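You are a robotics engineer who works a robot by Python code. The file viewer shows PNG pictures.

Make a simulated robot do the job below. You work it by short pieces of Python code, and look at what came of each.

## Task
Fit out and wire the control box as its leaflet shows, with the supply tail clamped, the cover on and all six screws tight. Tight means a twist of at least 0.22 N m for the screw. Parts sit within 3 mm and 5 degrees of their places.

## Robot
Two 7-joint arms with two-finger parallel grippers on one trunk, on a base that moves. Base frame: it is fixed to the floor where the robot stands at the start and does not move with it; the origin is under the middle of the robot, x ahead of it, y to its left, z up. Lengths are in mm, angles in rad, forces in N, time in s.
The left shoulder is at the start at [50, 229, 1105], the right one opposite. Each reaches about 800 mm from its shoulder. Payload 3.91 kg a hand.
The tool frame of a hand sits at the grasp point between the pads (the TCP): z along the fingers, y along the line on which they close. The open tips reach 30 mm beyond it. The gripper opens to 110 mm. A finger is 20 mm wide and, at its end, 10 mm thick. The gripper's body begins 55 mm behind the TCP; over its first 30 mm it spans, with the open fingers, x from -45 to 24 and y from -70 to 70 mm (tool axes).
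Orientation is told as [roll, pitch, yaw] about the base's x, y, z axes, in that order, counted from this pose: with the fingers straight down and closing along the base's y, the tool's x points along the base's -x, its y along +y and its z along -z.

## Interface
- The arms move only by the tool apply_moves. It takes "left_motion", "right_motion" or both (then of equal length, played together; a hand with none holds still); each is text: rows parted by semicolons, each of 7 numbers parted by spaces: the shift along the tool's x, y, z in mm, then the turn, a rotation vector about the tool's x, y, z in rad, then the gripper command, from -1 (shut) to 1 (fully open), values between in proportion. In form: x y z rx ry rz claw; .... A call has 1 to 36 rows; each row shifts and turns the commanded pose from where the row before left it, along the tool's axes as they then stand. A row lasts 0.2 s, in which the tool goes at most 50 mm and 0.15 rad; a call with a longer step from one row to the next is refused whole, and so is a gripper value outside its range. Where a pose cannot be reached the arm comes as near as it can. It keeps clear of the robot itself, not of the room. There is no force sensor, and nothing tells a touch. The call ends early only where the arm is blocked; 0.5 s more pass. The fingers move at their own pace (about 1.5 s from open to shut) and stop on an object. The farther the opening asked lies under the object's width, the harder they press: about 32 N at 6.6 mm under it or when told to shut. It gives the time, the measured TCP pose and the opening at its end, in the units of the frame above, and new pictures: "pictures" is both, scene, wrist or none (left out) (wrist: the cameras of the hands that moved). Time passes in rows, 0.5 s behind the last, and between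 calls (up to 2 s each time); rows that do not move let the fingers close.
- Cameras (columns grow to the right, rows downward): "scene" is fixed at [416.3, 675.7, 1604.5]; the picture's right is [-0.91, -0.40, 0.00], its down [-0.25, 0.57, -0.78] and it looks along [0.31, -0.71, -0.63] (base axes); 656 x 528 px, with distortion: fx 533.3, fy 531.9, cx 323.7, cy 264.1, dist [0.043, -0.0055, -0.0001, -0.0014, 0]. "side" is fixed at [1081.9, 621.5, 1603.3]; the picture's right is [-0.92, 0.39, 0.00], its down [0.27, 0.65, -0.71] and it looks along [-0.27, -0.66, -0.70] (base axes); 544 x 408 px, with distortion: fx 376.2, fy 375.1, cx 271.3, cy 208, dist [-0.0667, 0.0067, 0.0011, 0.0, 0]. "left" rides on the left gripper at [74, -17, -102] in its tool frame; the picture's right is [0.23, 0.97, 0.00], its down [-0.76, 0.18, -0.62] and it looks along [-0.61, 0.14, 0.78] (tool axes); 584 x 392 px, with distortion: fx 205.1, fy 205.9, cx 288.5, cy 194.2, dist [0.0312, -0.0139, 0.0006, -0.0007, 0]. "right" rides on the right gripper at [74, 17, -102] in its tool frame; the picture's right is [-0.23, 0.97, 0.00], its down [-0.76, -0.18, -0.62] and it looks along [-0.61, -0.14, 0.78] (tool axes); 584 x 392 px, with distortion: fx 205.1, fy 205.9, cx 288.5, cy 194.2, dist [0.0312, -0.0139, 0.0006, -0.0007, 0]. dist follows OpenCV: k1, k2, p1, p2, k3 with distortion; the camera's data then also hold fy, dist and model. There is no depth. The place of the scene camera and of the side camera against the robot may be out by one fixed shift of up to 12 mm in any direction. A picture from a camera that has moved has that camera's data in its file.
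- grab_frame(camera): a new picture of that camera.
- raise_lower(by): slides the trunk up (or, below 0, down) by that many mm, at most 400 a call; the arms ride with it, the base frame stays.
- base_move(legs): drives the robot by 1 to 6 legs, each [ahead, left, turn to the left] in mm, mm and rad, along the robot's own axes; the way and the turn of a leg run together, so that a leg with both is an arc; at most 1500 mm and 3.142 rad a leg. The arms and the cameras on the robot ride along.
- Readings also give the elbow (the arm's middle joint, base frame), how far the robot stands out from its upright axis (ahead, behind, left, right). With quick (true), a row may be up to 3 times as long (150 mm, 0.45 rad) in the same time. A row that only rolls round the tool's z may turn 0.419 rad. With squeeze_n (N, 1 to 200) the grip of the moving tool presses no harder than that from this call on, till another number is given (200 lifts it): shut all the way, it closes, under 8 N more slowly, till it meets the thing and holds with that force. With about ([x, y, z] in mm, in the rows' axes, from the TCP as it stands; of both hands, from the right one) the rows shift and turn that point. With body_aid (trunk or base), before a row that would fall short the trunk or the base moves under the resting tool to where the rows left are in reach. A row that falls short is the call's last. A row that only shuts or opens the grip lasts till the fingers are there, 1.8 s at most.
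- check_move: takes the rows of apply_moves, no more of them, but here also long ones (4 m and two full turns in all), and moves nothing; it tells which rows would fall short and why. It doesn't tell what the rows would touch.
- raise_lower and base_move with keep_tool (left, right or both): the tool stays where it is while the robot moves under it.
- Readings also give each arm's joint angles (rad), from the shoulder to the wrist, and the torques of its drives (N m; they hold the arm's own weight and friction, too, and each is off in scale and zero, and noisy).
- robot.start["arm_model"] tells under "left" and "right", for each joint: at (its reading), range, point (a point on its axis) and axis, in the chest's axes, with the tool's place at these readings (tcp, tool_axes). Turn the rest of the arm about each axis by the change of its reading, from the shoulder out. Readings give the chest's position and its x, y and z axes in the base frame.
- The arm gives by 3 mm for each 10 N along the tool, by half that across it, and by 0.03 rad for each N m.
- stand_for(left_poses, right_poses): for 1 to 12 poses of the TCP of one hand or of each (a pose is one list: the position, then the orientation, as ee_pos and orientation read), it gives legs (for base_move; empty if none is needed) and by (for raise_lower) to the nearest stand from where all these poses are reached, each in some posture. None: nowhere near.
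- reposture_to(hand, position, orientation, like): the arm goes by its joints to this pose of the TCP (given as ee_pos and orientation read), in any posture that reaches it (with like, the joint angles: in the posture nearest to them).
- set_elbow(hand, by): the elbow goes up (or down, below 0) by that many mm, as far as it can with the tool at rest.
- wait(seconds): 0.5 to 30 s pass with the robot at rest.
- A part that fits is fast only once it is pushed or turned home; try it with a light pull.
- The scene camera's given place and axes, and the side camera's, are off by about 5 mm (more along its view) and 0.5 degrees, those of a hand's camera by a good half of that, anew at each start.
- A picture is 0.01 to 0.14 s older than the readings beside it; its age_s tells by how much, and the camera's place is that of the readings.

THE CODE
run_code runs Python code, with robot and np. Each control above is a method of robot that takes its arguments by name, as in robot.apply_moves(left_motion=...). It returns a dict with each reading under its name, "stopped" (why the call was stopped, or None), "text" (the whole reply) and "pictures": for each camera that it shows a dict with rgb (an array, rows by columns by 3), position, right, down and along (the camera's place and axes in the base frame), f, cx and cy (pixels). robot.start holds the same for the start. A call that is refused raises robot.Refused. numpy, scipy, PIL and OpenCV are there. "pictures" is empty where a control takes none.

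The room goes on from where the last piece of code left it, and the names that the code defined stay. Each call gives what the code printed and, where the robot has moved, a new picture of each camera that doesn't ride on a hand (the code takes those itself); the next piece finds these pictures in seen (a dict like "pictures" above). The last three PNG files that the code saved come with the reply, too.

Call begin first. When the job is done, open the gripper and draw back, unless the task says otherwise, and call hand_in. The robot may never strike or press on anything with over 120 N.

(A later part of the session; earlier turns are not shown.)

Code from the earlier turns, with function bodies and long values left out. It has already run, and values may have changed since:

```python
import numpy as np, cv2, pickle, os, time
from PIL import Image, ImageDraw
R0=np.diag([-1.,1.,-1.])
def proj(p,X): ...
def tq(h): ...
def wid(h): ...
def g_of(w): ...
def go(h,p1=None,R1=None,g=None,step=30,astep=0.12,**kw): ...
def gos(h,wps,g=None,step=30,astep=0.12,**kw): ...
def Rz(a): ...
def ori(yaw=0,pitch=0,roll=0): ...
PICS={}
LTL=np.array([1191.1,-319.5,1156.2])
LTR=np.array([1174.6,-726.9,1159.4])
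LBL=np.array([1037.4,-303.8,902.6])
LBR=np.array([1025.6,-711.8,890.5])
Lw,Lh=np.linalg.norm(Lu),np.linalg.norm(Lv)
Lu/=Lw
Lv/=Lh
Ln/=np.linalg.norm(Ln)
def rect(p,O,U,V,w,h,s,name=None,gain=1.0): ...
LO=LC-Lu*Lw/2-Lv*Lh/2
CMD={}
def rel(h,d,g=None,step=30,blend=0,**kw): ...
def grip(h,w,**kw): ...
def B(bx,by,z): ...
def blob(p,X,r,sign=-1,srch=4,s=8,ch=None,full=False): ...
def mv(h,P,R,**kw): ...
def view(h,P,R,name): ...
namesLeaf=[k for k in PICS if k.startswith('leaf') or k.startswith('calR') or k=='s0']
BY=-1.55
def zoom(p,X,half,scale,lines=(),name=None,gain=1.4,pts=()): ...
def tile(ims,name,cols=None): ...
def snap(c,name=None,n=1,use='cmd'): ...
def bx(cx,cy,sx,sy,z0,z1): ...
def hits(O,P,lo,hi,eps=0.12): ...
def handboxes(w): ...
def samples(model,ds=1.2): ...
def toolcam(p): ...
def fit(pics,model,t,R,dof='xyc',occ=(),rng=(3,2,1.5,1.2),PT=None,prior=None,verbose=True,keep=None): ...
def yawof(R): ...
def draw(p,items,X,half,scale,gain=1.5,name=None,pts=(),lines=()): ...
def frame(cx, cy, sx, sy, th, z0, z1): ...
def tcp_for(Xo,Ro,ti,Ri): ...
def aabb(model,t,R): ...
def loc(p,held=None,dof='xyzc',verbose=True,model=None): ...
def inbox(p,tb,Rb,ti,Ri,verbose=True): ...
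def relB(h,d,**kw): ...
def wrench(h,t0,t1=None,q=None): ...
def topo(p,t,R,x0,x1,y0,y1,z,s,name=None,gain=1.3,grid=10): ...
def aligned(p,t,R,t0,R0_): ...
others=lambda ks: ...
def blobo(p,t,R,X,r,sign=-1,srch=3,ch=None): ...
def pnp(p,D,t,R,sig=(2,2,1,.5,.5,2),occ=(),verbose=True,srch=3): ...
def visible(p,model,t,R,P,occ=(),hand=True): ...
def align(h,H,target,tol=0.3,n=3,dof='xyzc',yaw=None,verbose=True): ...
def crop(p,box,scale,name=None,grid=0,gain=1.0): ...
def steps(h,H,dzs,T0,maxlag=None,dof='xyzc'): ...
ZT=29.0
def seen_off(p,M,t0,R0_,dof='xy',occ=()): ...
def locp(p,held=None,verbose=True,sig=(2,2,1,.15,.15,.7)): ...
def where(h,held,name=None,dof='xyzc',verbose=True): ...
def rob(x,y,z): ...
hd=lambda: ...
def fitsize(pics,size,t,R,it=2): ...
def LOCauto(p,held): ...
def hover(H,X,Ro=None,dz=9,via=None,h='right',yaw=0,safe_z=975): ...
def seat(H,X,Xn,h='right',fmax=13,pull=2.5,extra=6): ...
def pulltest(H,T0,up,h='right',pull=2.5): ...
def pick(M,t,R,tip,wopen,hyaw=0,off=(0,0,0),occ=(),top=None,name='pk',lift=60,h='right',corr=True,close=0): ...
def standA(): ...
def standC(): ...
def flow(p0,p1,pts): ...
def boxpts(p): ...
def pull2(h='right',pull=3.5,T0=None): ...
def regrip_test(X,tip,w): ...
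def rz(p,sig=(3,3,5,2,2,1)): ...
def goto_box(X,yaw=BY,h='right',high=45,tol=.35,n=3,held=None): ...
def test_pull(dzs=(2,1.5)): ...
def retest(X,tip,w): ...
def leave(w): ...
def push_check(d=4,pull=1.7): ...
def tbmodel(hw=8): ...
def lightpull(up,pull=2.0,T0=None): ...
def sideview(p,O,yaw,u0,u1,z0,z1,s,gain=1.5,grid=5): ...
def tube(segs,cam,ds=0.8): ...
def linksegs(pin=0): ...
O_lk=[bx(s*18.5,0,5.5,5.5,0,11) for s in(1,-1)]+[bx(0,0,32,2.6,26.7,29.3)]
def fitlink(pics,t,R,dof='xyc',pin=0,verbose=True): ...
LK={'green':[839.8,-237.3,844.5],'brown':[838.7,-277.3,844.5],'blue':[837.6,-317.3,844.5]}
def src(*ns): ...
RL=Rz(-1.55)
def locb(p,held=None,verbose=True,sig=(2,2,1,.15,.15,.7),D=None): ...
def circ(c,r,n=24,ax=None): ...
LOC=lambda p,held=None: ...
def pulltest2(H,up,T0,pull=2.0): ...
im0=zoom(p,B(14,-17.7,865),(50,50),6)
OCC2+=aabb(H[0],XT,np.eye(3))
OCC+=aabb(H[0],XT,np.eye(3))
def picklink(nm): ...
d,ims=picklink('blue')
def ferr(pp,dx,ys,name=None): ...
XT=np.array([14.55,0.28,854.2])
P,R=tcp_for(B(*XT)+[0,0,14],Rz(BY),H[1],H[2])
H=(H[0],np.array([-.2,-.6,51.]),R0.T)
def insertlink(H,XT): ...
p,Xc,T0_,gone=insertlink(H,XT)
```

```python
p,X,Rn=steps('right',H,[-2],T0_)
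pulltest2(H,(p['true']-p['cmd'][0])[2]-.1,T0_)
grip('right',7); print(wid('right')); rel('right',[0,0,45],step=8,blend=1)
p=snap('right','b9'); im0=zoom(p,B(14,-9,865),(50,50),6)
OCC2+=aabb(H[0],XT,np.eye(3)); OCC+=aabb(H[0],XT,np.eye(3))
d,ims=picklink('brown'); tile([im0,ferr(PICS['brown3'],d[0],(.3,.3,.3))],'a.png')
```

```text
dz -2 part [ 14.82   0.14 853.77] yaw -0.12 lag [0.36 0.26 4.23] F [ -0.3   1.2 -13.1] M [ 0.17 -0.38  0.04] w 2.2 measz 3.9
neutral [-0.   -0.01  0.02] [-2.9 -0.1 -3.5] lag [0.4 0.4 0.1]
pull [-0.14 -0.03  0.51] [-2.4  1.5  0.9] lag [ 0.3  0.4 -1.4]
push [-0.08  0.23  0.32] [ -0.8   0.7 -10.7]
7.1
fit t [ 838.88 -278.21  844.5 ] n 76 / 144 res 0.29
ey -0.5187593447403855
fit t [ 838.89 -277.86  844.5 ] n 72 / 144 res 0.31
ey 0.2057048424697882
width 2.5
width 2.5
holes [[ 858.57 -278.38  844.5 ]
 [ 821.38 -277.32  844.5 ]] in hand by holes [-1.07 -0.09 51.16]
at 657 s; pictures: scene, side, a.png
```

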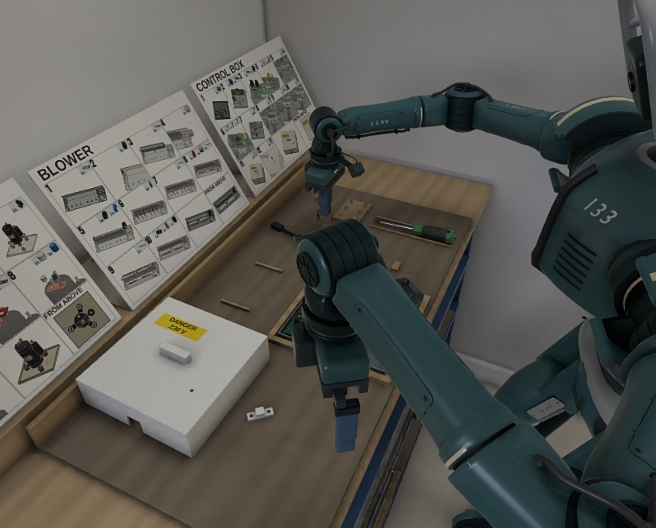

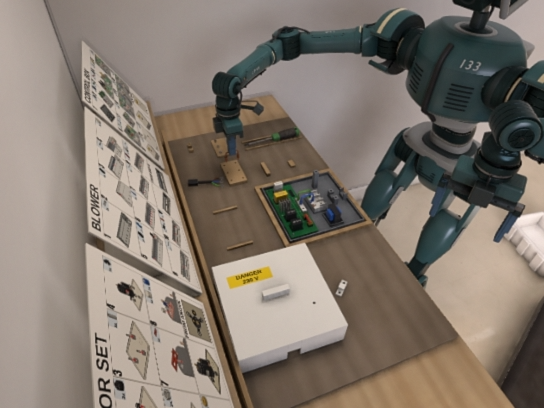

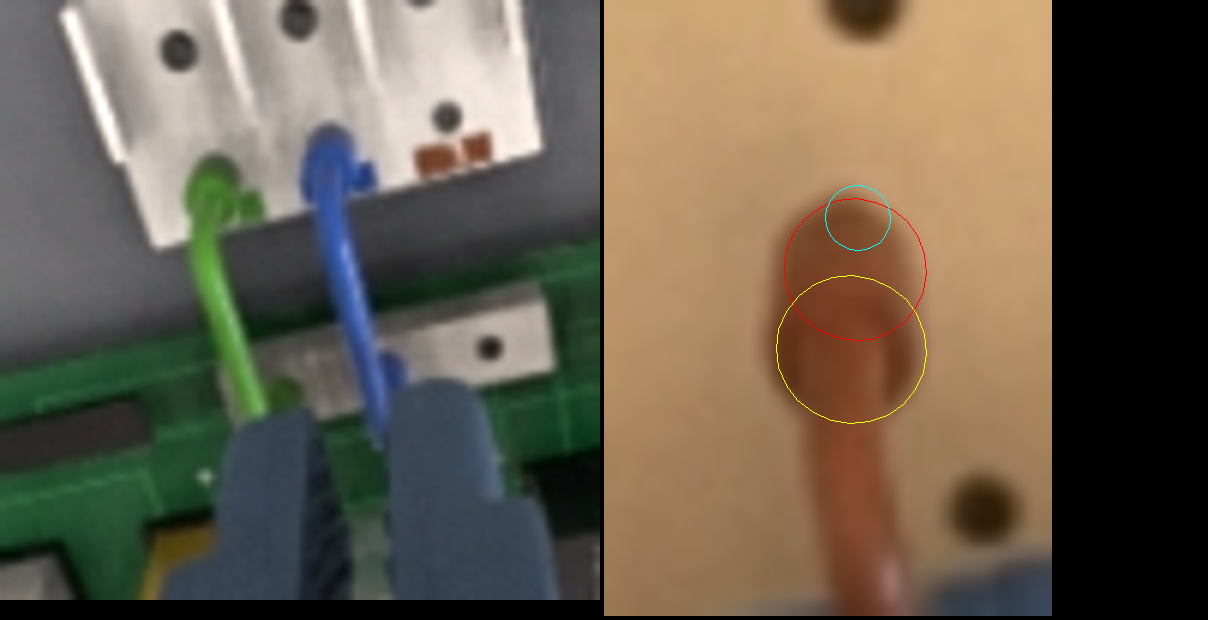

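```python
XT=np.array([14.55,18.28,854.2])
H=(H[0],np.array([-1.1,-.4,51.]),R0.T)
P,R=tcp_for(B(*XT)+[0,0,14],Rz(BY),H[1],H[2])
gos('right',[(CMD['right'][0]*[1,1,0]+[0,0,975],R),([P[0],P[1],975],R)],step=25)
go('right',P+[0,0,22],R,step=12)
p,Xc,T0_,gone=insertlink(H,XT)
tile([zoom(p,B(-4,XT[1],860),(50,50),8),ferr(p,-1.1,(.3,.3,.3))],'a.png')
```

```text
part [ 14.86  19.54 888.89] yaw -0.37 | true-cmd [ 0.33  1.23 -1.25] true-meas [-0.68  0.75  0.59] w 2.5
part [ 14.5   18.44 866.41] yaw -0.22 | true-cmd [ 0.27  1.38 -0.04] true-meas [0.31 0.26 0.71] w 2.5
part [ 14.67  17.94 864.66] yaw -0.26 | true-cmd [ 0.38  1.03 -0.58] true-meas [-0.43 -0.16  0.36] w 2.5
part [ 14.61  17.91 864.7 ] yaw 0.28 | true-cmd [ 0.4   0.7  -0.97] true-meas [-0.1  -0.61 -0.3 ] w 2.5
part [ 14.38  18.4  865.28] yaw 0.29 | true-cmd [ 0.22  0.9  -0.79] true-meas [-0.22 -0.21  0.08] w 2.5
down 2.0 part [ 14.56  18.43 864.41] yaw 0.26 lagm 0.9 F [ 0.   0.3 -1.4] M [-0.01 -0.09  0.03]
down 4.0 part [ 14.6   18.47 862.31] yaw 0.25 lagm -0.2 F [-0.2 -0.1 -1.2] M [ 0.07 -0.13  0.02]
down 6.0 part [ 14.66  18.5  860.07] yaw 0.26 lagm 0.2 F [-0.1  0.  -1.3] M [ 0.02 -0.13 -0.  ]
down 8.0 part [ 14.59  18.53 857.89] yaw 0.33 lagm -0.6 F [-0.6 -0.2 -1. ] M [ 0.08 -0.18 -0.01]
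down 10.0 part [ 14.58  18.53 856.16] yaw 0.29 lagm -1.1 F [-0.  -0.2 -1.7] M [ 0.09 -0.07  0.03]
down 12.0 part [ 14.56  18.42 854.75] yaw 0.25 lagm 1.1 F [-0.4 -0.1 -1.4] M [ 0.05 -0.13  0.01]
down 14.0 part [ 14.68  18.37 853.75] yaw 0.27 lagm 2.8 F [-0.4  0.1 -6.3] M [ 0.15 -0.1   0.01]
down 16.0 part [ 14.72  18.4  854.17] yaw 0.34 lagm 4.8 F [ -0.1   1.6 -11.7] M [-0.03 -0.26  0.03]
at 668 s; pictures: scene, side, a.png
```

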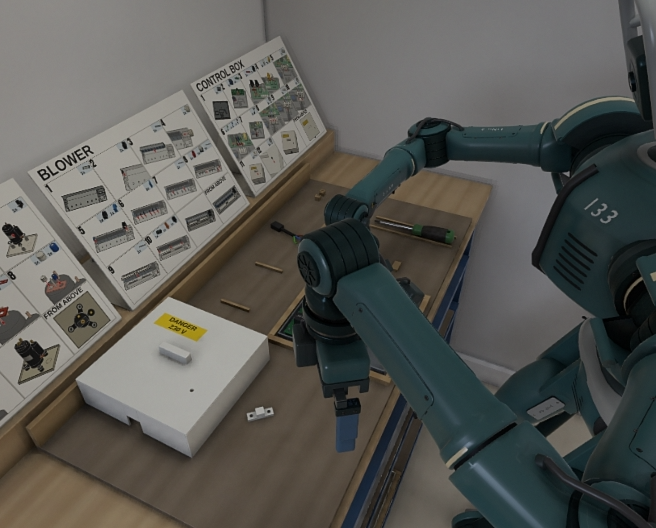

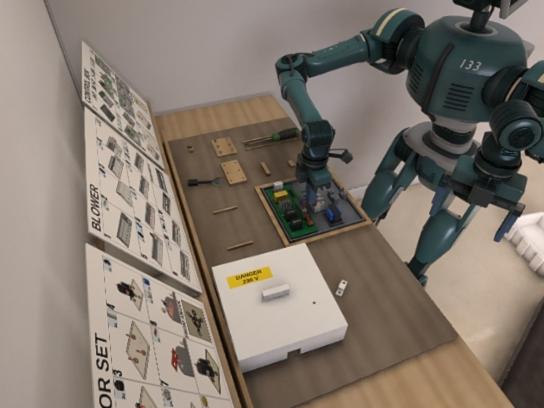

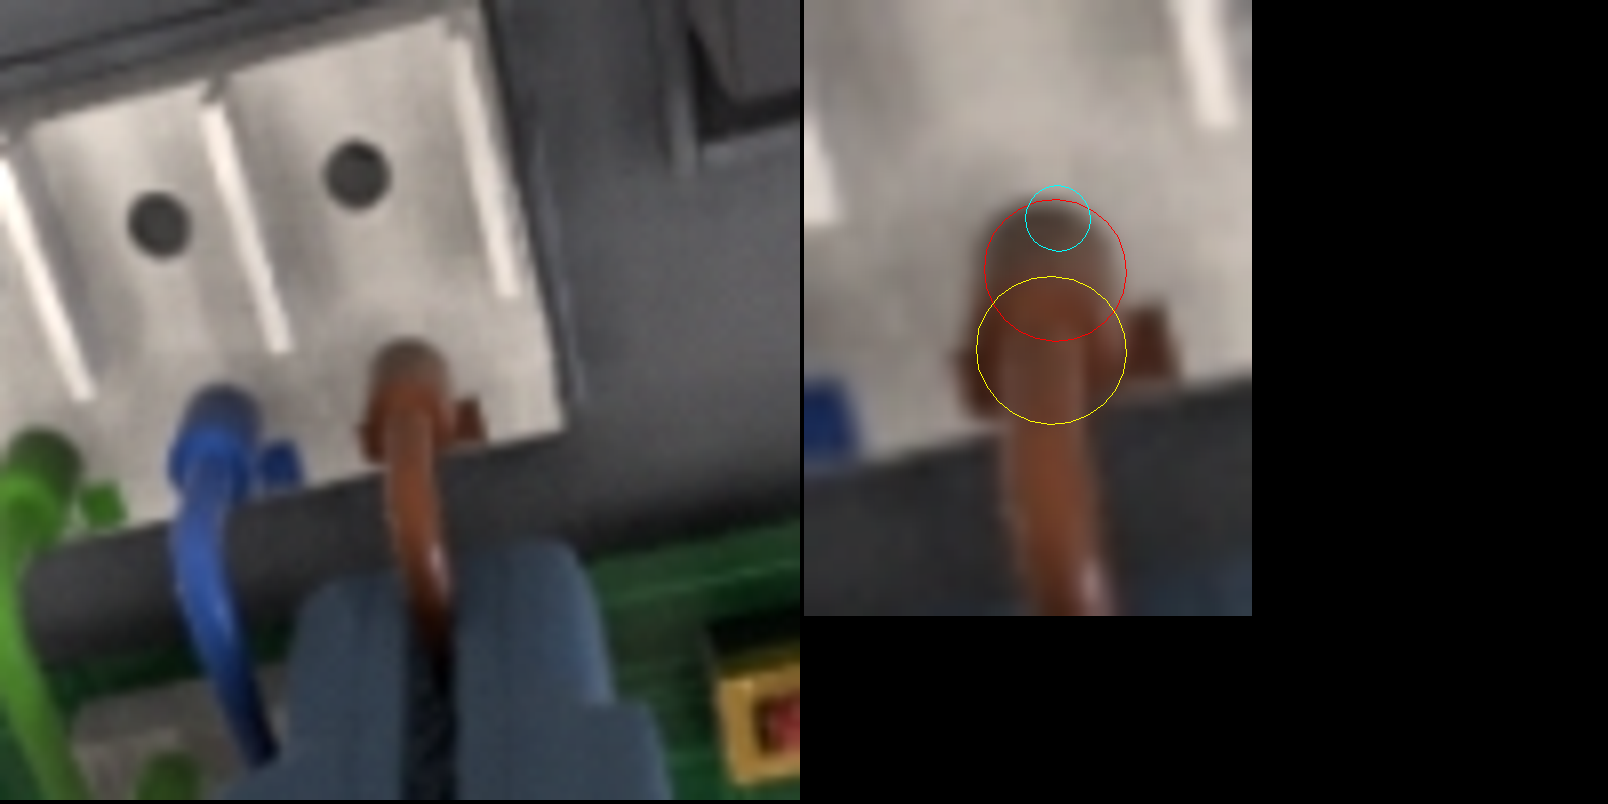

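```python
pulltest2(H,(p['true']-p['cmd'][0])[2]-.1,T0_)
grip('right',7); print(wid('right')); rel('right',[0,0,50],step=8,blend=1)
OCC2+=aabb(H[0],XT,np.eye(3)); OCC+=aabb(H[0],XT,np.eye(3))
grip('right',60)
p=view('right',B(14.5,-35,940),ori(-91.55,0,0),'lk1')
print(p['position'],p['along'])
tb,Rb=locb(p)
it=[]
for y in(-17.7,.28,18.28):
    t=tb+Rb@np.array([14.55,y,854.2]); t1,R1,PT=fitlink(p,t,Rb,'z'); print(y,(t1-t).round(2)); it.append((O_lk,t,Rb,PT))
tile([draw(p,it,B(14.5,0,865),(70,55),6),zoom(p,B(14.5,0,865),(70,55),6)],'a.png')
```

```text
neutral [ 0.04  0.   -0.09] [-1.3 -2.4  0.3] lag [0.6 0.9 0. ]
pull [-0.1   0.09  0.5 ] [-1.3 -2.7  1.5] lag [ 0.4  1.  -1.4]
push [-0.01 -0.09  0.16] [ -1.3   0.7 -11.5]
7.1
right [693.4, -88.4, 939.6] [-0.003, -0.001, -1.599] w 60.2 q [1.29, 0.61, -1.39, 1.77, -1.79, 1.64, -0.17] elb [614.3, -377.7, 1117.0]
[ 712.02092845  -18.11607797 1040.97528277] [-0.1581962  -0.60201906 -0.78265383]
pnp 8 marks, shift [ 0.18 -0.4   0.26  0.01  0.01 -0.13] max res 0.21 []
fit t [694.08 -71.73 855.21] n 91 / 168 res 0.26
-17.7 [ 0.   -0.    0.74]
fit t [694.61 -53.76 854.89] n 88 / 149 res 0.21
0.28 [ 0.   -0.    0.42]
fit t [695.14 -35.76 854.96] n 81 / 160 res 0.25
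18.28 [ 0.   -0.    0.49]
at 677 s; pictures: scene, side, a.png
```

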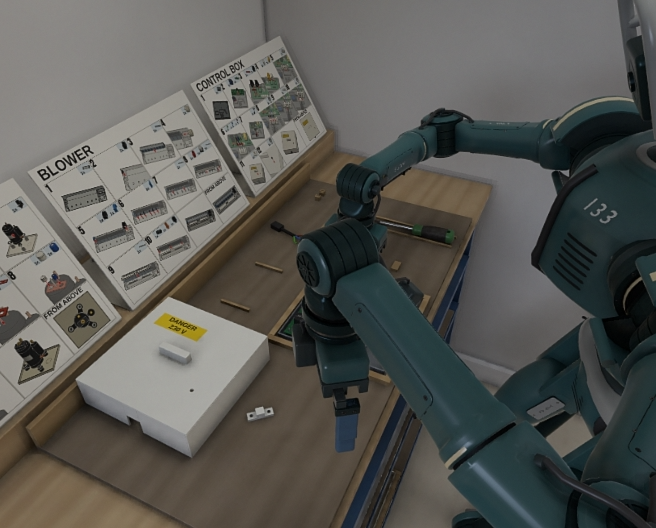

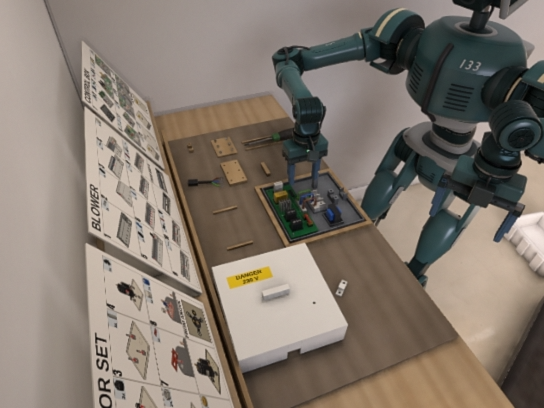

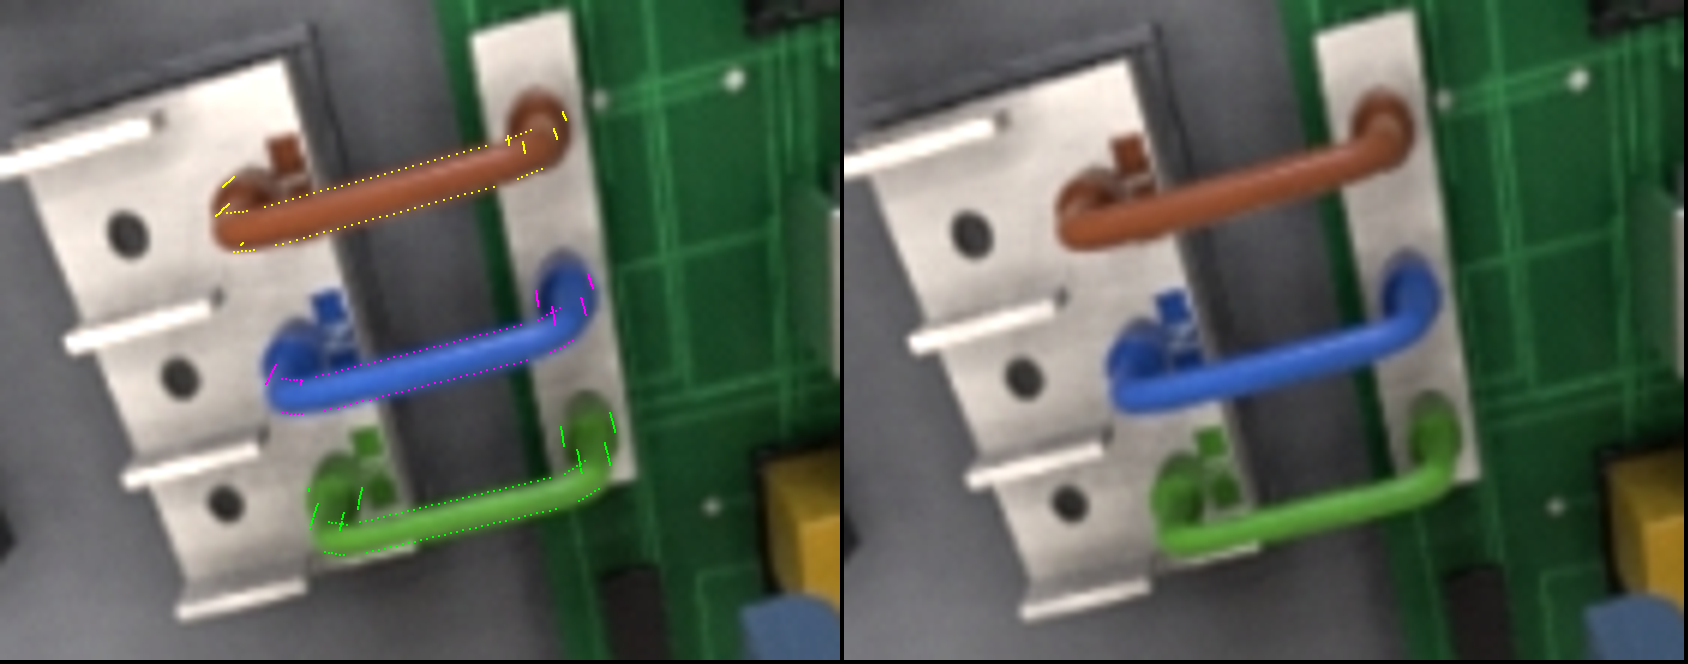

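```python
def retestlink(y,pull=2.8):
    XT=np.array([14.55,y,854.2]); H=([(np.array([14.9,-3.6,-3]),np.array([22.1,3.6,30.]))],np.array([0,0.25,51.]),R0.T)
    if abs(wid('right')-7)>1: grip('right',7)
    P,R=tcp_for(B(*XT),Rz(BY),H[1],H[2]); mv('right',P+[0,0,30],R); go('right',P+[0,0,12],step=6)
    align('right',H,XT+[0,0,12],verbose=False); rel('right',[0,0,-12],step=3); p,X,_=where('right',H)
    grip('right',0); T0=tq('right'); p,X0,_=where('right',H,verbose=False); l0=(p['true']-p['cmd'][0])[2]
    for dz in (l0+1.5,pull-1.5,-pull-4,3.5):
        rel('right',[0,0,dz],step=2); p,X,_=where('right',H,verbose=False); print('  dz %.1f'%dz,'moved',(X-X0).round(2),'lag %.1f'%(p['true']-p['cmd'][0])[2],wrench('right',T0)[0].round(1))
    grip('right',7); rel('right',[0,0,30],step=8,blend=1)
rel('right',[0,0,10])
retestlink(18.28); retestlink(.28)
```

```text
part [ 15.28  18.62 856.33] yaw -0.34 | true-cmd [-0.17  0.63  0.3 ] true-meas [-0.08 -1.01  0.73] w 7.9
  dz 1.7 moved [-0.24  0.19  1.35] lag -0.2 [-0.5 -1.1  1.6]
  dz 1.3 moved [-0.42  0.34  2.57] lag -0.2 [-0.1 -0.8  1.6]
  dz -6.8 moved [-0.01 -0.04  0.04] lag 4.0 [ -2.7   0.  -10.7]
  dz 3.5 moved [ 0.05 -0.19 -0.18] lag 0.3 [-1.3 -0.2 -4. ]
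part [ 15.31   0.52 854.23] yaw 0.28 | true-cmd [ 1.3   0.64 -0.22] true-meas [ 1.43 -0.23  0.23] w 7.1
  dz 0.9 moved [-0.06  0.04  0.35] lag -1.1 [ 0.3 -0.5  2.1]
  dz 1.3 moved [-0.33  0.07  1.77] lag -1.0 [-0.5 -0.5  0.6]
  dz -6.8 moved [ 0.11 -0.15 -0.38] lag 3.6 [ -2.5   0.3 -11. ]
  dz 3.5 moved [ 0.09 -0.21 -0.34] lag 0.2 [-2.6  1.6 -2.4]
at 698 s; pictures: scene, side
```

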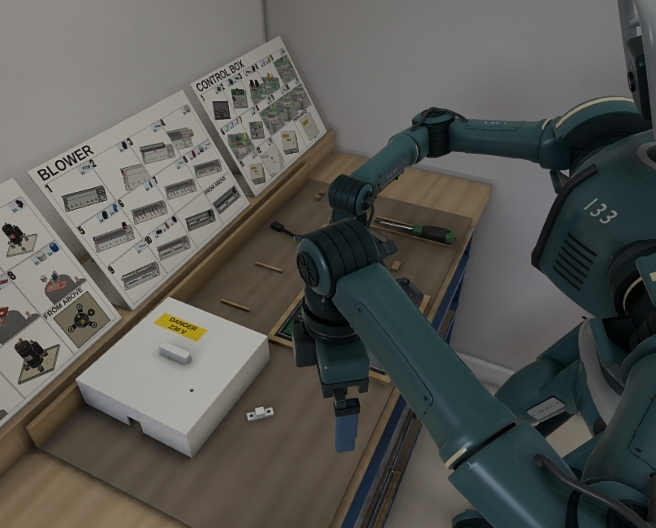

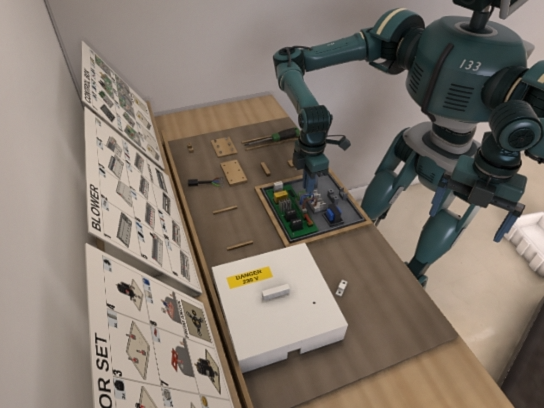

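```python
HL=([(np.array([14.9,-3.6,-3]),np.array([22.1,3.6,30.]))],np.array([0,0.25,51.]),R0.T)
def takelink(y):
    XT=np.array([14.55,y,854.2]); H=HL
    if abs(wid('right')-7)>1: grip('right',7)
    P,R=tcp_for(B(*XT),Rz(BY),H[1],H[2]); mv('right',P+[0,0,30],R); go('right',P+[0,0,12],step=6)
    align('right',H,XT+[0,0,12],verbose=False,yaw=0); rel('right',[0,0,-12],step=3); align('right',H,XT,verbose=False,n=2); p,X,_=where('right',H)
    grip('right',0); T0=tq('right'); p,X0,_=where('right',H); return T0,X0
def probe(dzs,T0,X0,H=HL):
    for dz in dzs:
        rel('right',[0,0,dz],step=2); p,X,_=where('right',H,verbose=False); print('  dz %.1f'%dz,'moved',(X-X0).round(2),'lag %.1f'%(p['true']-p['cmd'][0])[2],wrench('right',T0)[0].round(1),wid('right'))
    return p
T0,X0=takelink(.28)
p=probe([-2,-2,-1.5,-1.5,-1.5],T0,X0)
im=ferr(p,0,(.3,.3,.3),'a.png')
```

```text
part [ 14.79   0.19 853.86] yaw -0.28 | true-cmd [-0.06  0.54 -1.12] true-meas [ 1.61 -0.49 -1.34] w 6.8
part [ 15.09   0.48 854.4 ] yaw 0.17 | true-cmd [ 0.21  0.81 -0.58] true-meas [ 1.78 -0.22 -0.8 ] w 2.6
  dz -2.0 moved [ 0.12 -0.02 -0.45] lag 1.0 [ 0.   2.  -6.3] 2.6
  dz -2.0 moved [-0.01  0.03 -0.  ] lag 3.4 [  0.4   3.  -11. ] 2.6
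  dz -1.5 moved [ 0.01  0.06 -0.08] lag 4.8 [ -2.2   0.9 -15.9] 2.6
  dz -1.5 moved [-0.01  0.08  0.05] lag 6.5 [ -2.1   1.4 -18.8] 2.6
  dz -1.5 moved [0.01 0.13 0.09] lag 8.0 [ -1.6  -0.2 -23.2] 2.6
at 706 s; pictures: scene, side, a.png
```

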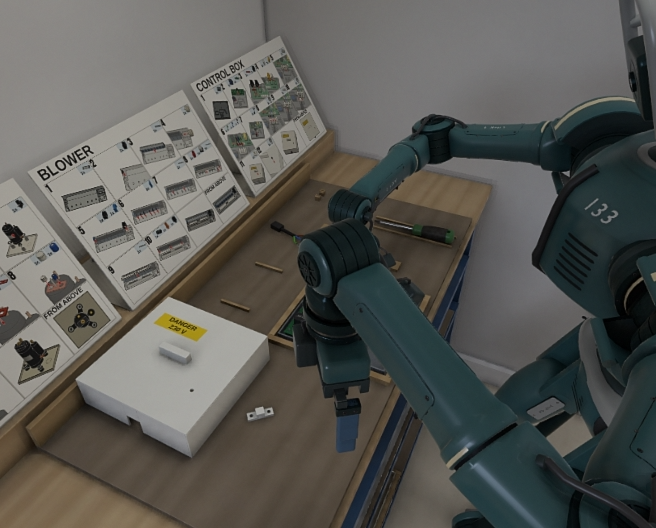

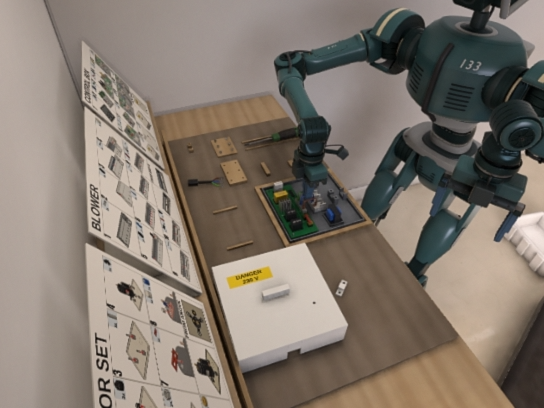

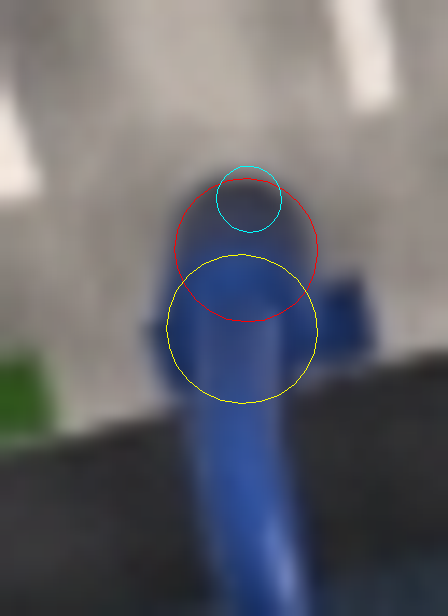

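```python
p=probe([4,3,1,.7,.7,.7,.7,.7],T0,X0)
```

```text
dz 4.0 moved [0.01 0.15 0.23] lag 4.1 [ -0.5   1.9 -11.4] 2.6
  dz 3.0 moved [ 0.12  0.08 -0.12] lag 0.8 [-1.  -0.7 -1.3] 2.6
  dz 1.0 moved [0.05 0.09 0.09] lag 0.0 [-1.2 -1.5  0.8] 2.6
  dz 0.7 moved [0.01 0.06 0.24] lag -0.5 [-0.2 -0.1 -0.4] 2.6
  dz 0.7 moved [-0.04  0.04  0.58] lag -0.9 [-0.  -0.6  1.6] 2.6
  dz 0.7 moved [-0.27  0.12  1.88] lag -0.3 [-0.3 -1.1  1.7] 2.6
  dz 0.7 moved [-0.38  0.17  2.35] lag -0.5 [ 0.2 -0.7  0.3] 2.6
  dz 0.7 moved [-0.5   0.17  2.97] lag -0.6 [-0.2 -0.9  1.8] 2.6
at 709 s; pictures: scene, side
```

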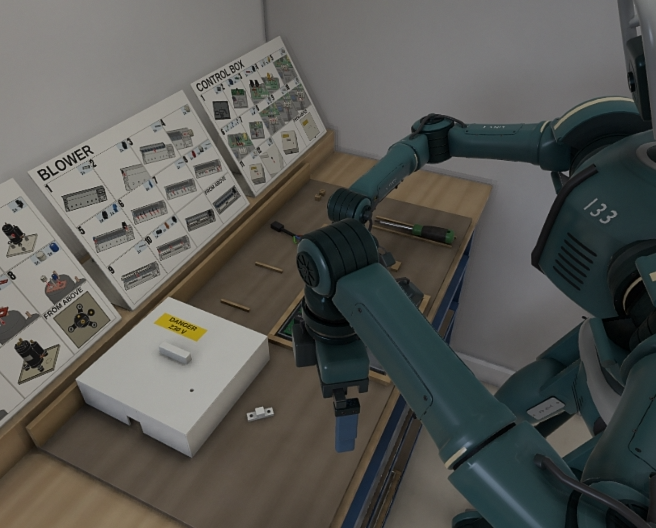

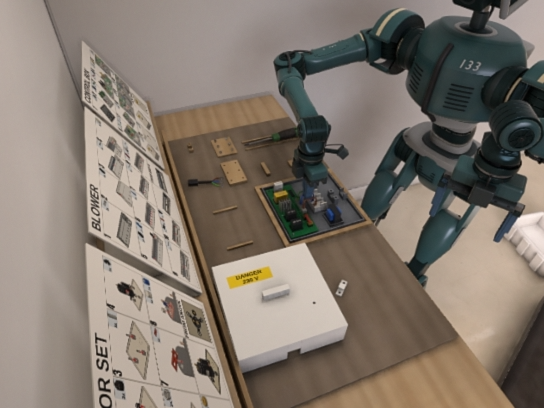

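```python
def probe2(dzs,T0,X0,H=HL):
    out=[]
    for dz in dzs:
        rel('right',[0,0,dz],step=2); p,X,_=where('right',H,verbose=False); out.append((dz,(X-X0)[2],(p['true']-p['cmd'][0])[2],wrench('right',T0)[0][2]))
    print(' | '.join('%.1f: %.2f %.1f %.1f'%o for o in out)); return out
print('dz: moved lag F')
for rep in range(2):
    print('free'); o=probe2([1,-2.5]+[.5]*6,T0,X0)
    z=o[-1][1]-o[-1][2]
    print('home'); o=probe2([-z-4.5,4]+[.5]*8,T0,X0)
```

```text
dz: moved lag F
free
1.0: 3.82 -0.8 1.5 | -2.5: 1.70 -0.4 -0.5 | 0.5: 1.46 -1.1 1.9 | 0.5: 2.32 -0.8 1.5 | 0.5: 2.95 -0.6 0.7 | 0.5: 3.33 -0.8 1.4 | 0.5: 4.02 -0.6 0.5 | 0.5: 4.33 -0.8 1.4
home
-9.6: -0.11 4.4 -14.3 | 4.0: -0.06 0.4 -1.8 | 0.5: 0.03 0.0 0.2 | 0.5: 0.12 -0.4 -1.1 | 0.5: 0.08 -0.9 0.2 | 0.5: 0.67 -0.8 0.5 | 0.5: 1.37 -0.6 -0.3 | 0.5: 1.41 -1.1 -0.2 | 0.5: 1.95 -1.1 0.8 | 0.5: 2.36 -1.1 0.1
free
1.0: 3.58 -0.9 0.2 | -2.5: 1.41 -0.6 -1.6 | 0.5: 1.06 -1.4 -0.2 | 0.5: 1.80 -1.2 0.8 | 0.5: 2.70 -0.8 0.8 | 0.5: 3.07 -0.9 0.2 | 0.5: 3.82 -0.7 0.7 | 0.5: 4.31 -0.7 -0.1
home
-9.5: -0.15 4.4 -14.9 | 4.0: -0.54 -0.0 -0.2 | 0.5: -0.49 -0.5 -1.5 | 0.5: -0.38 -0.9 -0.7 | 0.5: 0.13 -0.9 0.6 | 0.5: 0.75 -0.7 -0.1 | 0.5: 0.86 -1.1 -0.1 | 0.5: 1.35 -1.2 0.5 | 0.5: 1.81 -1.2 -0.0 | 0.5: 2.44 -1.1 0.7
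at 726 s; pictures: scene, side
```

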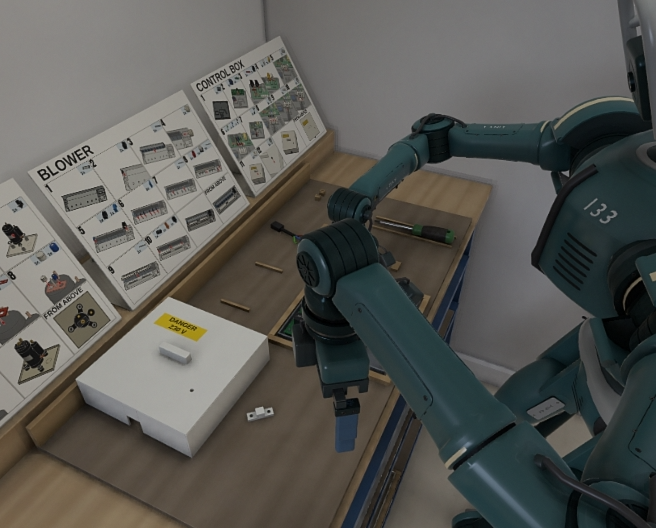

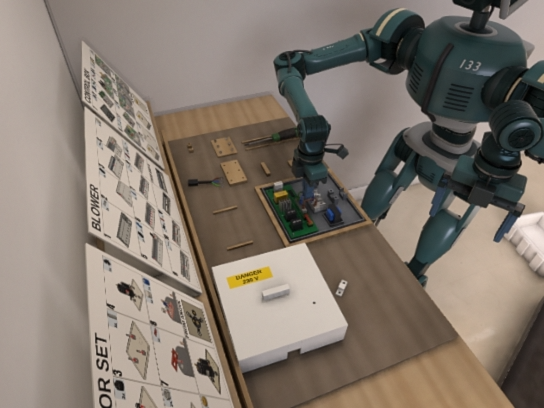

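```python
o=probe2([-3.5-4,4],T0,X0)
grip('right',7); rel('right',[0,0,30],step=8,blend=1)
T0,X0=takelink(-17.7)
for i in range(7):
    o=probe2([.5],T0,X0)
    if o[-1][2]<-2.0 or o[-1][1]>1.5: break
p=snap('right'); im=ferr(p,0,(.3,.3,.3),'a.png')
```

```text
-7.5: -0.27 3.7 -11.4 | 4.0: -0.33 -0.3 -2.1
part [ 13.85 -16.78 854.51] yaw 0.10 | true-cmd [-0.29  0.93 -0.54] true-meas [ 1.26 -0.13  0.61] w 7.0
part [ 13.65 -17.48 854.08] yaw 0.27 | true-cmd [-0.5   0.22 -0.97] true-meas [ 1.06 -0.64  0.38] w 2.5
0.5: 0.12 -1.3 -0.2
0.5: 0.37 -1.6 1.9
0.5: 1.21 -1.3 3.1
0.5: 2.10 -0.9 1.9
at 737 s; pictures: scene, side, a.png
```

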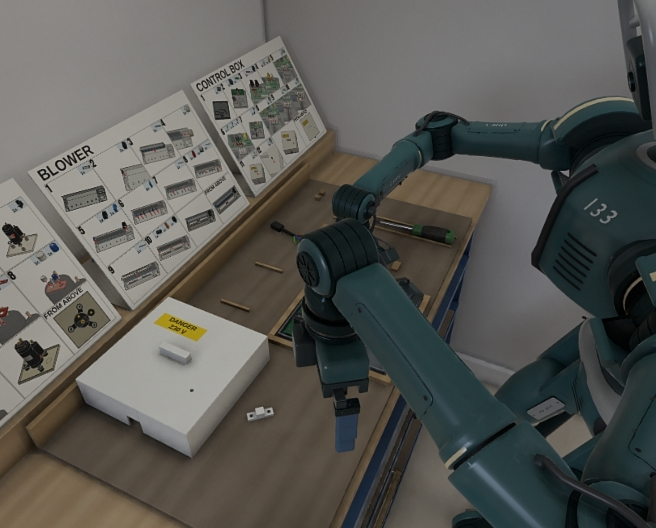

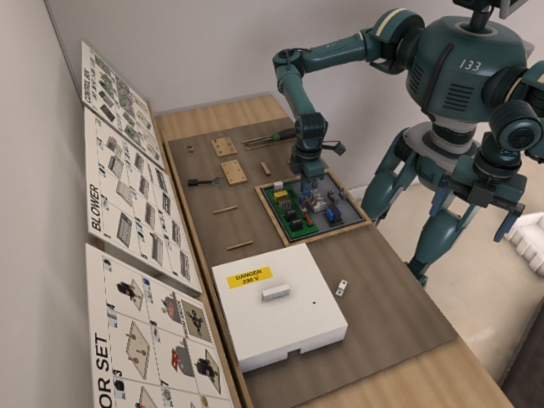

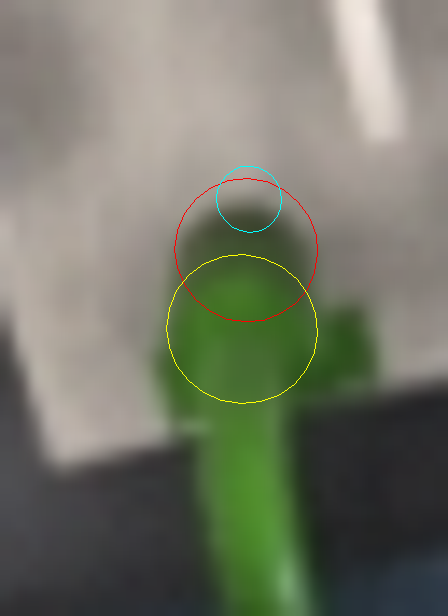

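```python
o=probe2([-3.5-4,4],T0,X0)
grip('right',7); rel('right',[0,0,40],step=8,blend=1)
print(namesLeaf); print(list(PICS.keys())); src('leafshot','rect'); print(LTL,LTR,LBL,LBR,Lw,Lh,LO)
```

```text
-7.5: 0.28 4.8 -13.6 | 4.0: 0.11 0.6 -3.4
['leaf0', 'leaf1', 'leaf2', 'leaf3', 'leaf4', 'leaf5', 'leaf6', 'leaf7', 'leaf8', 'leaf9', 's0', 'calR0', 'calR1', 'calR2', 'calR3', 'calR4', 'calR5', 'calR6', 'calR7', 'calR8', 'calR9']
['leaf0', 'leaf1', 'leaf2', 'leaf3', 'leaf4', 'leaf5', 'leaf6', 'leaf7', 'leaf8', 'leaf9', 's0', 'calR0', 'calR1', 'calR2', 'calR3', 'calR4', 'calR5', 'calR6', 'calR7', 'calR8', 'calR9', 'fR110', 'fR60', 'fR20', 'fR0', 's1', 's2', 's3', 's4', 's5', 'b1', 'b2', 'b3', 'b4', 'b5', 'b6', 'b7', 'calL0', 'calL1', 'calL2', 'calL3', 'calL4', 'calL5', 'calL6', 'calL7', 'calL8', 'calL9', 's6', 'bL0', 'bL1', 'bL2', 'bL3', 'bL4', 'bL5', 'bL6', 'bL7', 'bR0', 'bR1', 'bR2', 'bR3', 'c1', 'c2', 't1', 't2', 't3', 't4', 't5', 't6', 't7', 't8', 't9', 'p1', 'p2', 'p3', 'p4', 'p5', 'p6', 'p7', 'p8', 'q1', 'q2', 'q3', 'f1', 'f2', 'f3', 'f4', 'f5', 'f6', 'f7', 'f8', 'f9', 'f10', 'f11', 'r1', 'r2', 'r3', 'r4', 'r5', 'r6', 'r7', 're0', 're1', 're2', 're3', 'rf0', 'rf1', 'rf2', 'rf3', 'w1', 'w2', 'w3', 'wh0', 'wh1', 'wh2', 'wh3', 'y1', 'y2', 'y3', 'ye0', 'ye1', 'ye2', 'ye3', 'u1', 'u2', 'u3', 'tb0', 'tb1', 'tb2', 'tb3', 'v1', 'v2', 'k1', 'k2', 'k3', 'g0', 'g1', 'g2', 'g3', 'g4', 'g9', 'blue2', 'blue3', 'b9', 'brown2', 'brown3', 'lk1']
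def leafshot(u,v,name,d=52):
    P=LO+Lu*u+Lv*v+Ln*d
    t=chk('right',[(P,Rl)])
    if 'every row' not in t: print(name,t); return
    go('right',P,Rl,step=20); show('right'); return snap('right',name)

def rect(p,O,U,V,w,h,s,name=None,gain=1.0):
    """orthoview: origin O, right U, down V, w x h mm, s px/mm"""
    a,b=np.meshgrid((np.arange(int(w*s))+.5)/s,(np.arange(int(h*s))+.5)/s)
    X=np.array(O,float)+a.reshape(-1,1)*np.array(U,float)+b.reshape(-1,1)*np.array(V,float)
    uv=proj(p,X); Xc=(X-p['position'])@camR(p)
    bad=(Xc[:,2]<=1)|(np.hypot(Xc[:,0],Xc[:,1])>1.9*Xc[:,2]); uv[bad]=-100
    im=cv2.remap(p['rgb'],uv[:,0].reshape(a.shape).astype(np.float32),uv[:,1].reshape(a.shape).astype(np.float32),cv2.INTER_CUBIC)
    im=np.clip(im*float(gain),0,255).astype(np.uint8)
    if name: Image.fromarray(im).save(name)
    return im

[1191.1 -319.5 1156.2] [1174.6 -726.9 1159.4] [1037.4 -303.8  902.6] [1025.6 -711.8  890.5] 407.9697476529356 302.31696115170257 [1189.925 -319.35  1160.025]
at 740 s; pictures: scene, side
```

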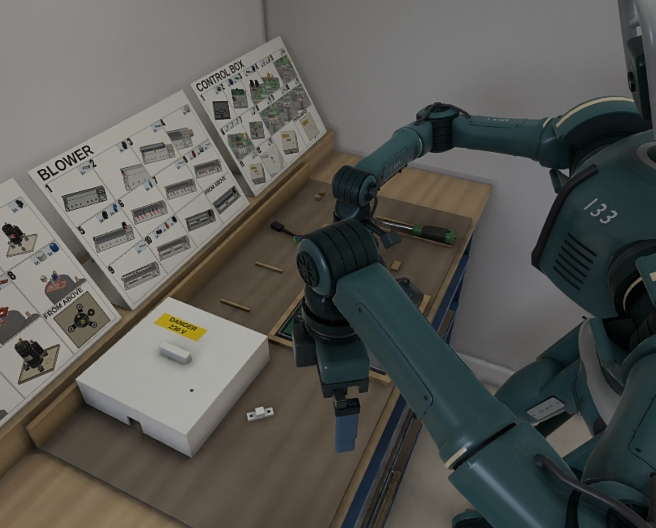

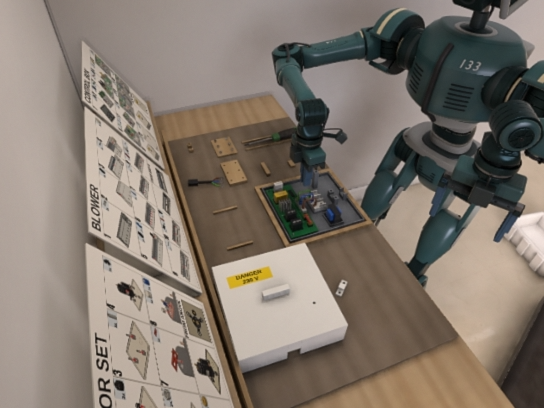

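```python
def leafpart(u0,u1,v0,v1,s,gain=1.5):
    c=LO+Lu*(u0+u1)/2+Lv*(v0+v1)/2; bestn=None
    for n in ['leaf%d'%i for i in range(10)]:
        p=PICS[n]; d=c-p['position']; uv=proj(p,c)[0]
        if not(60<uv[0]<524 and 30<uv[1]<260): continue
        sc_=np.linalg.norm(d)
        if bestn is None or sc_<bestn[0]: bestn=(sc_,n)
    print(bestn)
    return Image.fromarray(rect(PICS[bestn[1]],LO+Lu*u0+Lv*v0,Lu,Lv,u1-u0,v1-v0,s,None,gain))
for n in ['leaf%d'%i for i in range(10)]:
    d=PICS[n]['position']-LO; print(n,round(d@Lu),round(d@Lv),round(d@Ln))
tile([leafpart(0,205,115,215,4.4),leafpart(200,408,115,215,4.4),leafpart(0,205,205,305,4.4),leafpart(200,408,205,305,4.4)],'a.png',cols=2)
```

```text
leaf0 75 180 334
leaf1 77 170 213
leaf2 92 119 153
leaf3 182 113 153
leaf4 273 114 152
leaf5 267 195 151
leaf6 168 197 154
leaf7 55 198 152
leaf8 54 281 160
leaf9 237 275 169
(np.float64(161.86090377586743), 'leaf7')
(np.float64(158.49485253583111), 'leaf5')
(np.float64(167.76869345572757), 'leaf8')
(np.float64(181.50428710867578), 'leaf9')
at 740 s; pictures: a.png
```

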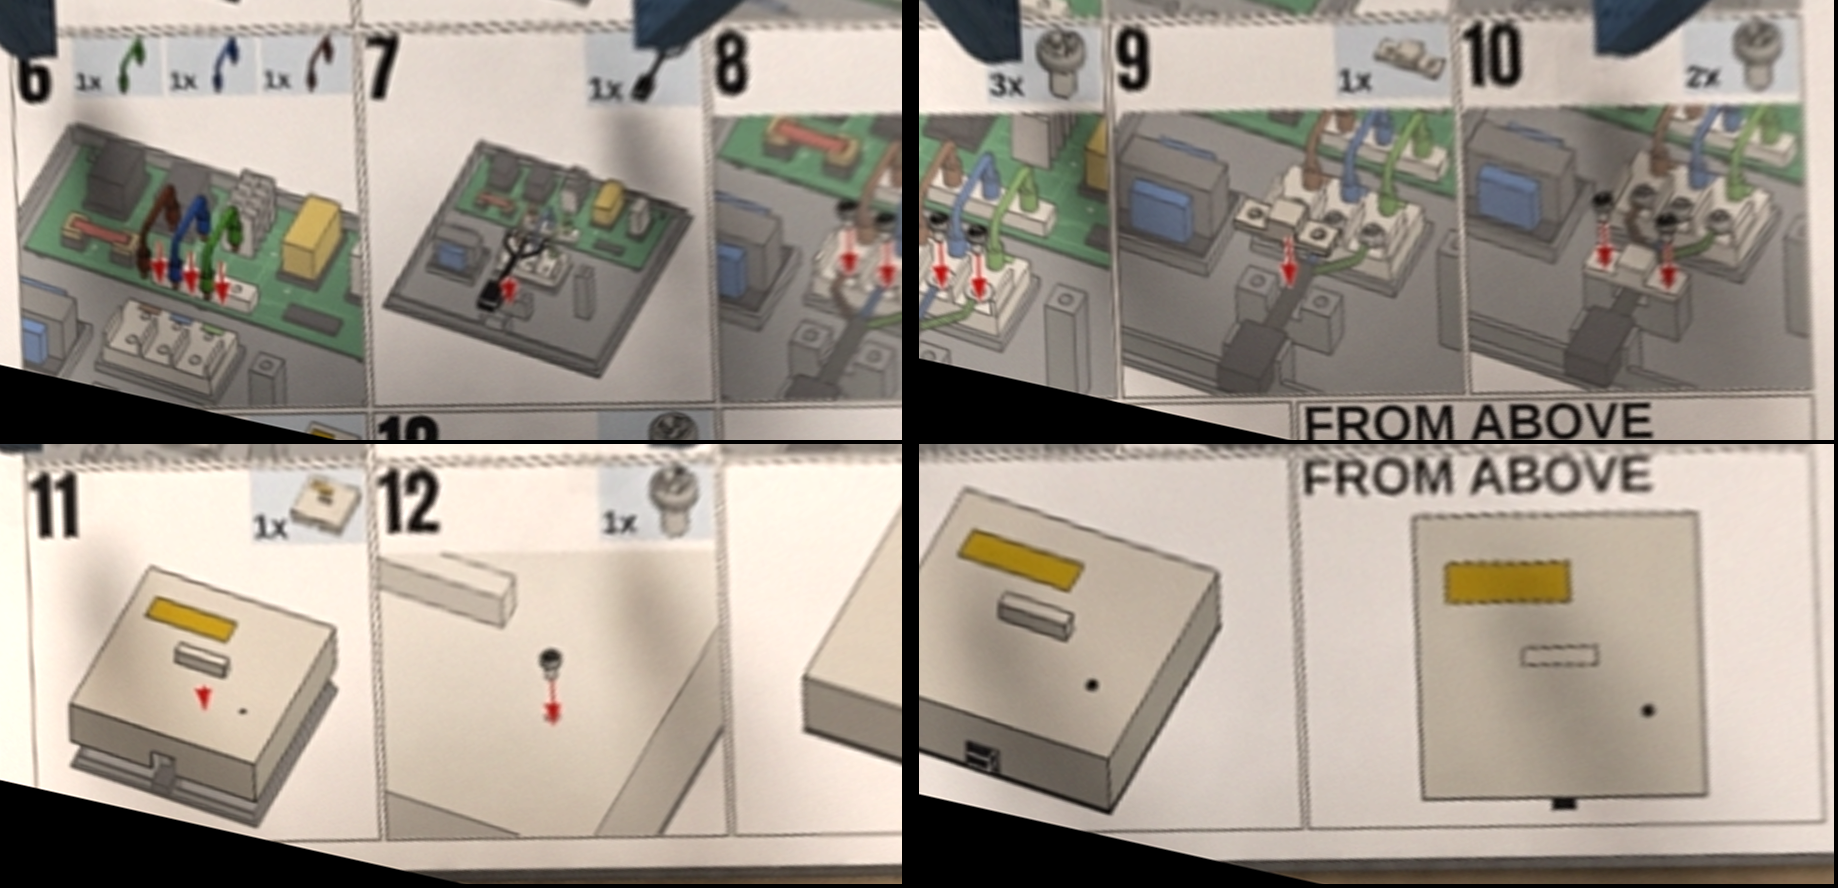

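```python
T0,X0=takelink(-17.7)
o=probe2([2,2,2,2,2,2],T0,X0)
p=snap('right'); ims=[ferr(p,0,(.3,.3,.3))]
o=probe2([-2,-2,-2,-2,-1,-1,-1,-1,-1,-1,-1,-1,-1],T0,X0)
p=snap('right'); ims.append(ferr(p,0,(.3,.3,.3)))
o=probe2([o[-1][2]-.5],T0,X0)
for i in range(7):
    o=probe2([.5],T0,X0)
    if o[-1][2]<-2.0 or o[-1][1]>1.5: break
tile(ims,'a.png')
```

```text
part [ 14.32 -17.51 854.28] yaw 0.23 | true-cmd [-0.06  0.31 -0.41] true-meas [-1.19 -0.27  0.18] w 6.7
part [ 14.28 -17.66 854.5 ] yaw -0.10 | true-cmd [-0.09  0.18 -0.19] true-meas [-1.32 -0.3   0.2 ] w 2.5
2.0: 1.33 -0.9 2.1 | 2.0: 3.61 -0.6 1.4 | 2.0: 5.39 -0.8 1.5 | 2.0: 7.79 -0.4 1.3 | 2.0: 9.85 -0.3 1.5 | 2.0: 11.98 -0.2 1.3
-2.0: 10.43 0.2 -0.6 | -2.0: 8.35 0.2 -0.2 | -2.0: 5.93 -0.3 -0.2 | -2.0: 4.41 0.2 -0.9 | -1.0: 3.38 0.2 -0.3 | -1.0: 2.28 0.1 -0.7 | -1.0: 1.48 0.3 0.8 | -1.0: 0.46 0.3 -0.8 | -1.0: -0.16 0.6 -3.1 | -1.0: 0.22 2.0 -6.4 | -1.0: 0.24 3.0 -8.9 | -1.0: 0.23 4.0 -11.5 | -1.0: 0.28 5.1 -13.5
4.6: -0.08 0.1 -2.7
0.5: -0.04 -0.3 -0.0
0.5: -0.00 -0.8 0.4
0.5: 0.45 -0.8 2.4
0.5: 1.12 -0.7 2.1
0.5: 1.57 -0.7 2.3
at 756 s; pictures: scene, side, a.png
```

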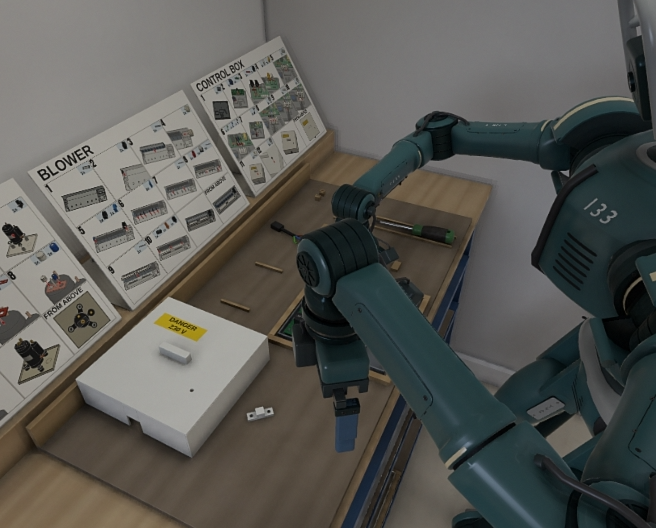

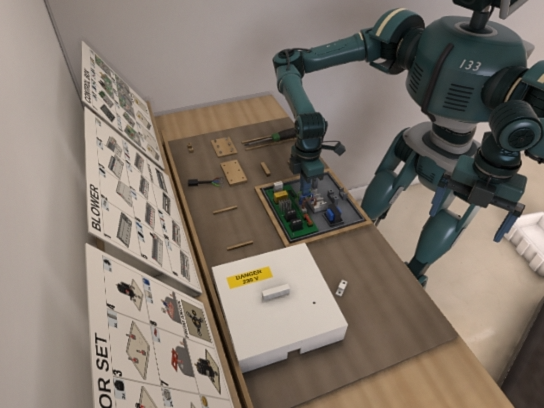

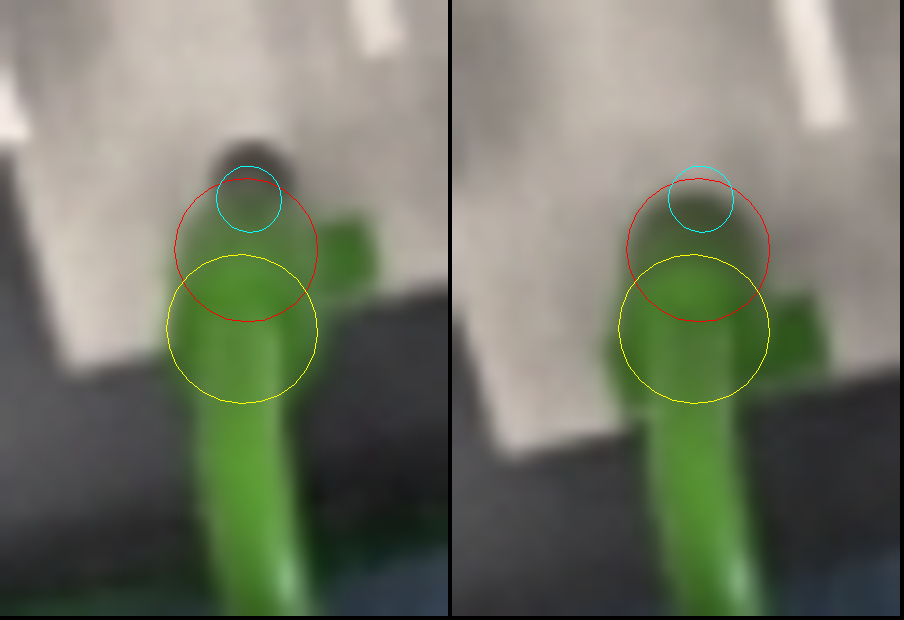

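```python
o=probe2([-2.3-4,-2,-2,-2,-2],T0,X0)
p=snap('right'); ims=[ferr(p,0,(.3,.3,.3))]
robot.wait(seconds=1)
o=probe2([o[-1][2]-4,3.5],T0,X0)
for i in range(7):
    o=probe2([.5],T0,X0)
    if o[-1][2]<-2.0 or o[-1][1]>1.5: break
tile(ims,'a.png')
```

```text
-6.3: 0.14 4.2 -10.1 | -2.0: 0.22 6.2 -15.5 | -2.0: 0.18 8.2 -20.8 | -2.0: 0.13 10.2 -25.4 | -2.0: -1.03 11.0 -27.0
7.0: -1.14 3.9 -7.3 | 3.5: -1.12 0.4 -0.5
0.5: -1.05 -0.0 -2.6
0.5: -0.95 -0.4 1.9
0.5: -0.88 -0.8 0.1
0.5: -0.54 -1.0 2.4
0.5: -0.12 -1.1 1.3
0.5: 0.61 -0.9 2.2
0.5: 2.02 0.1 2.2
at 764 s; pictures: scene, side, a.png
```

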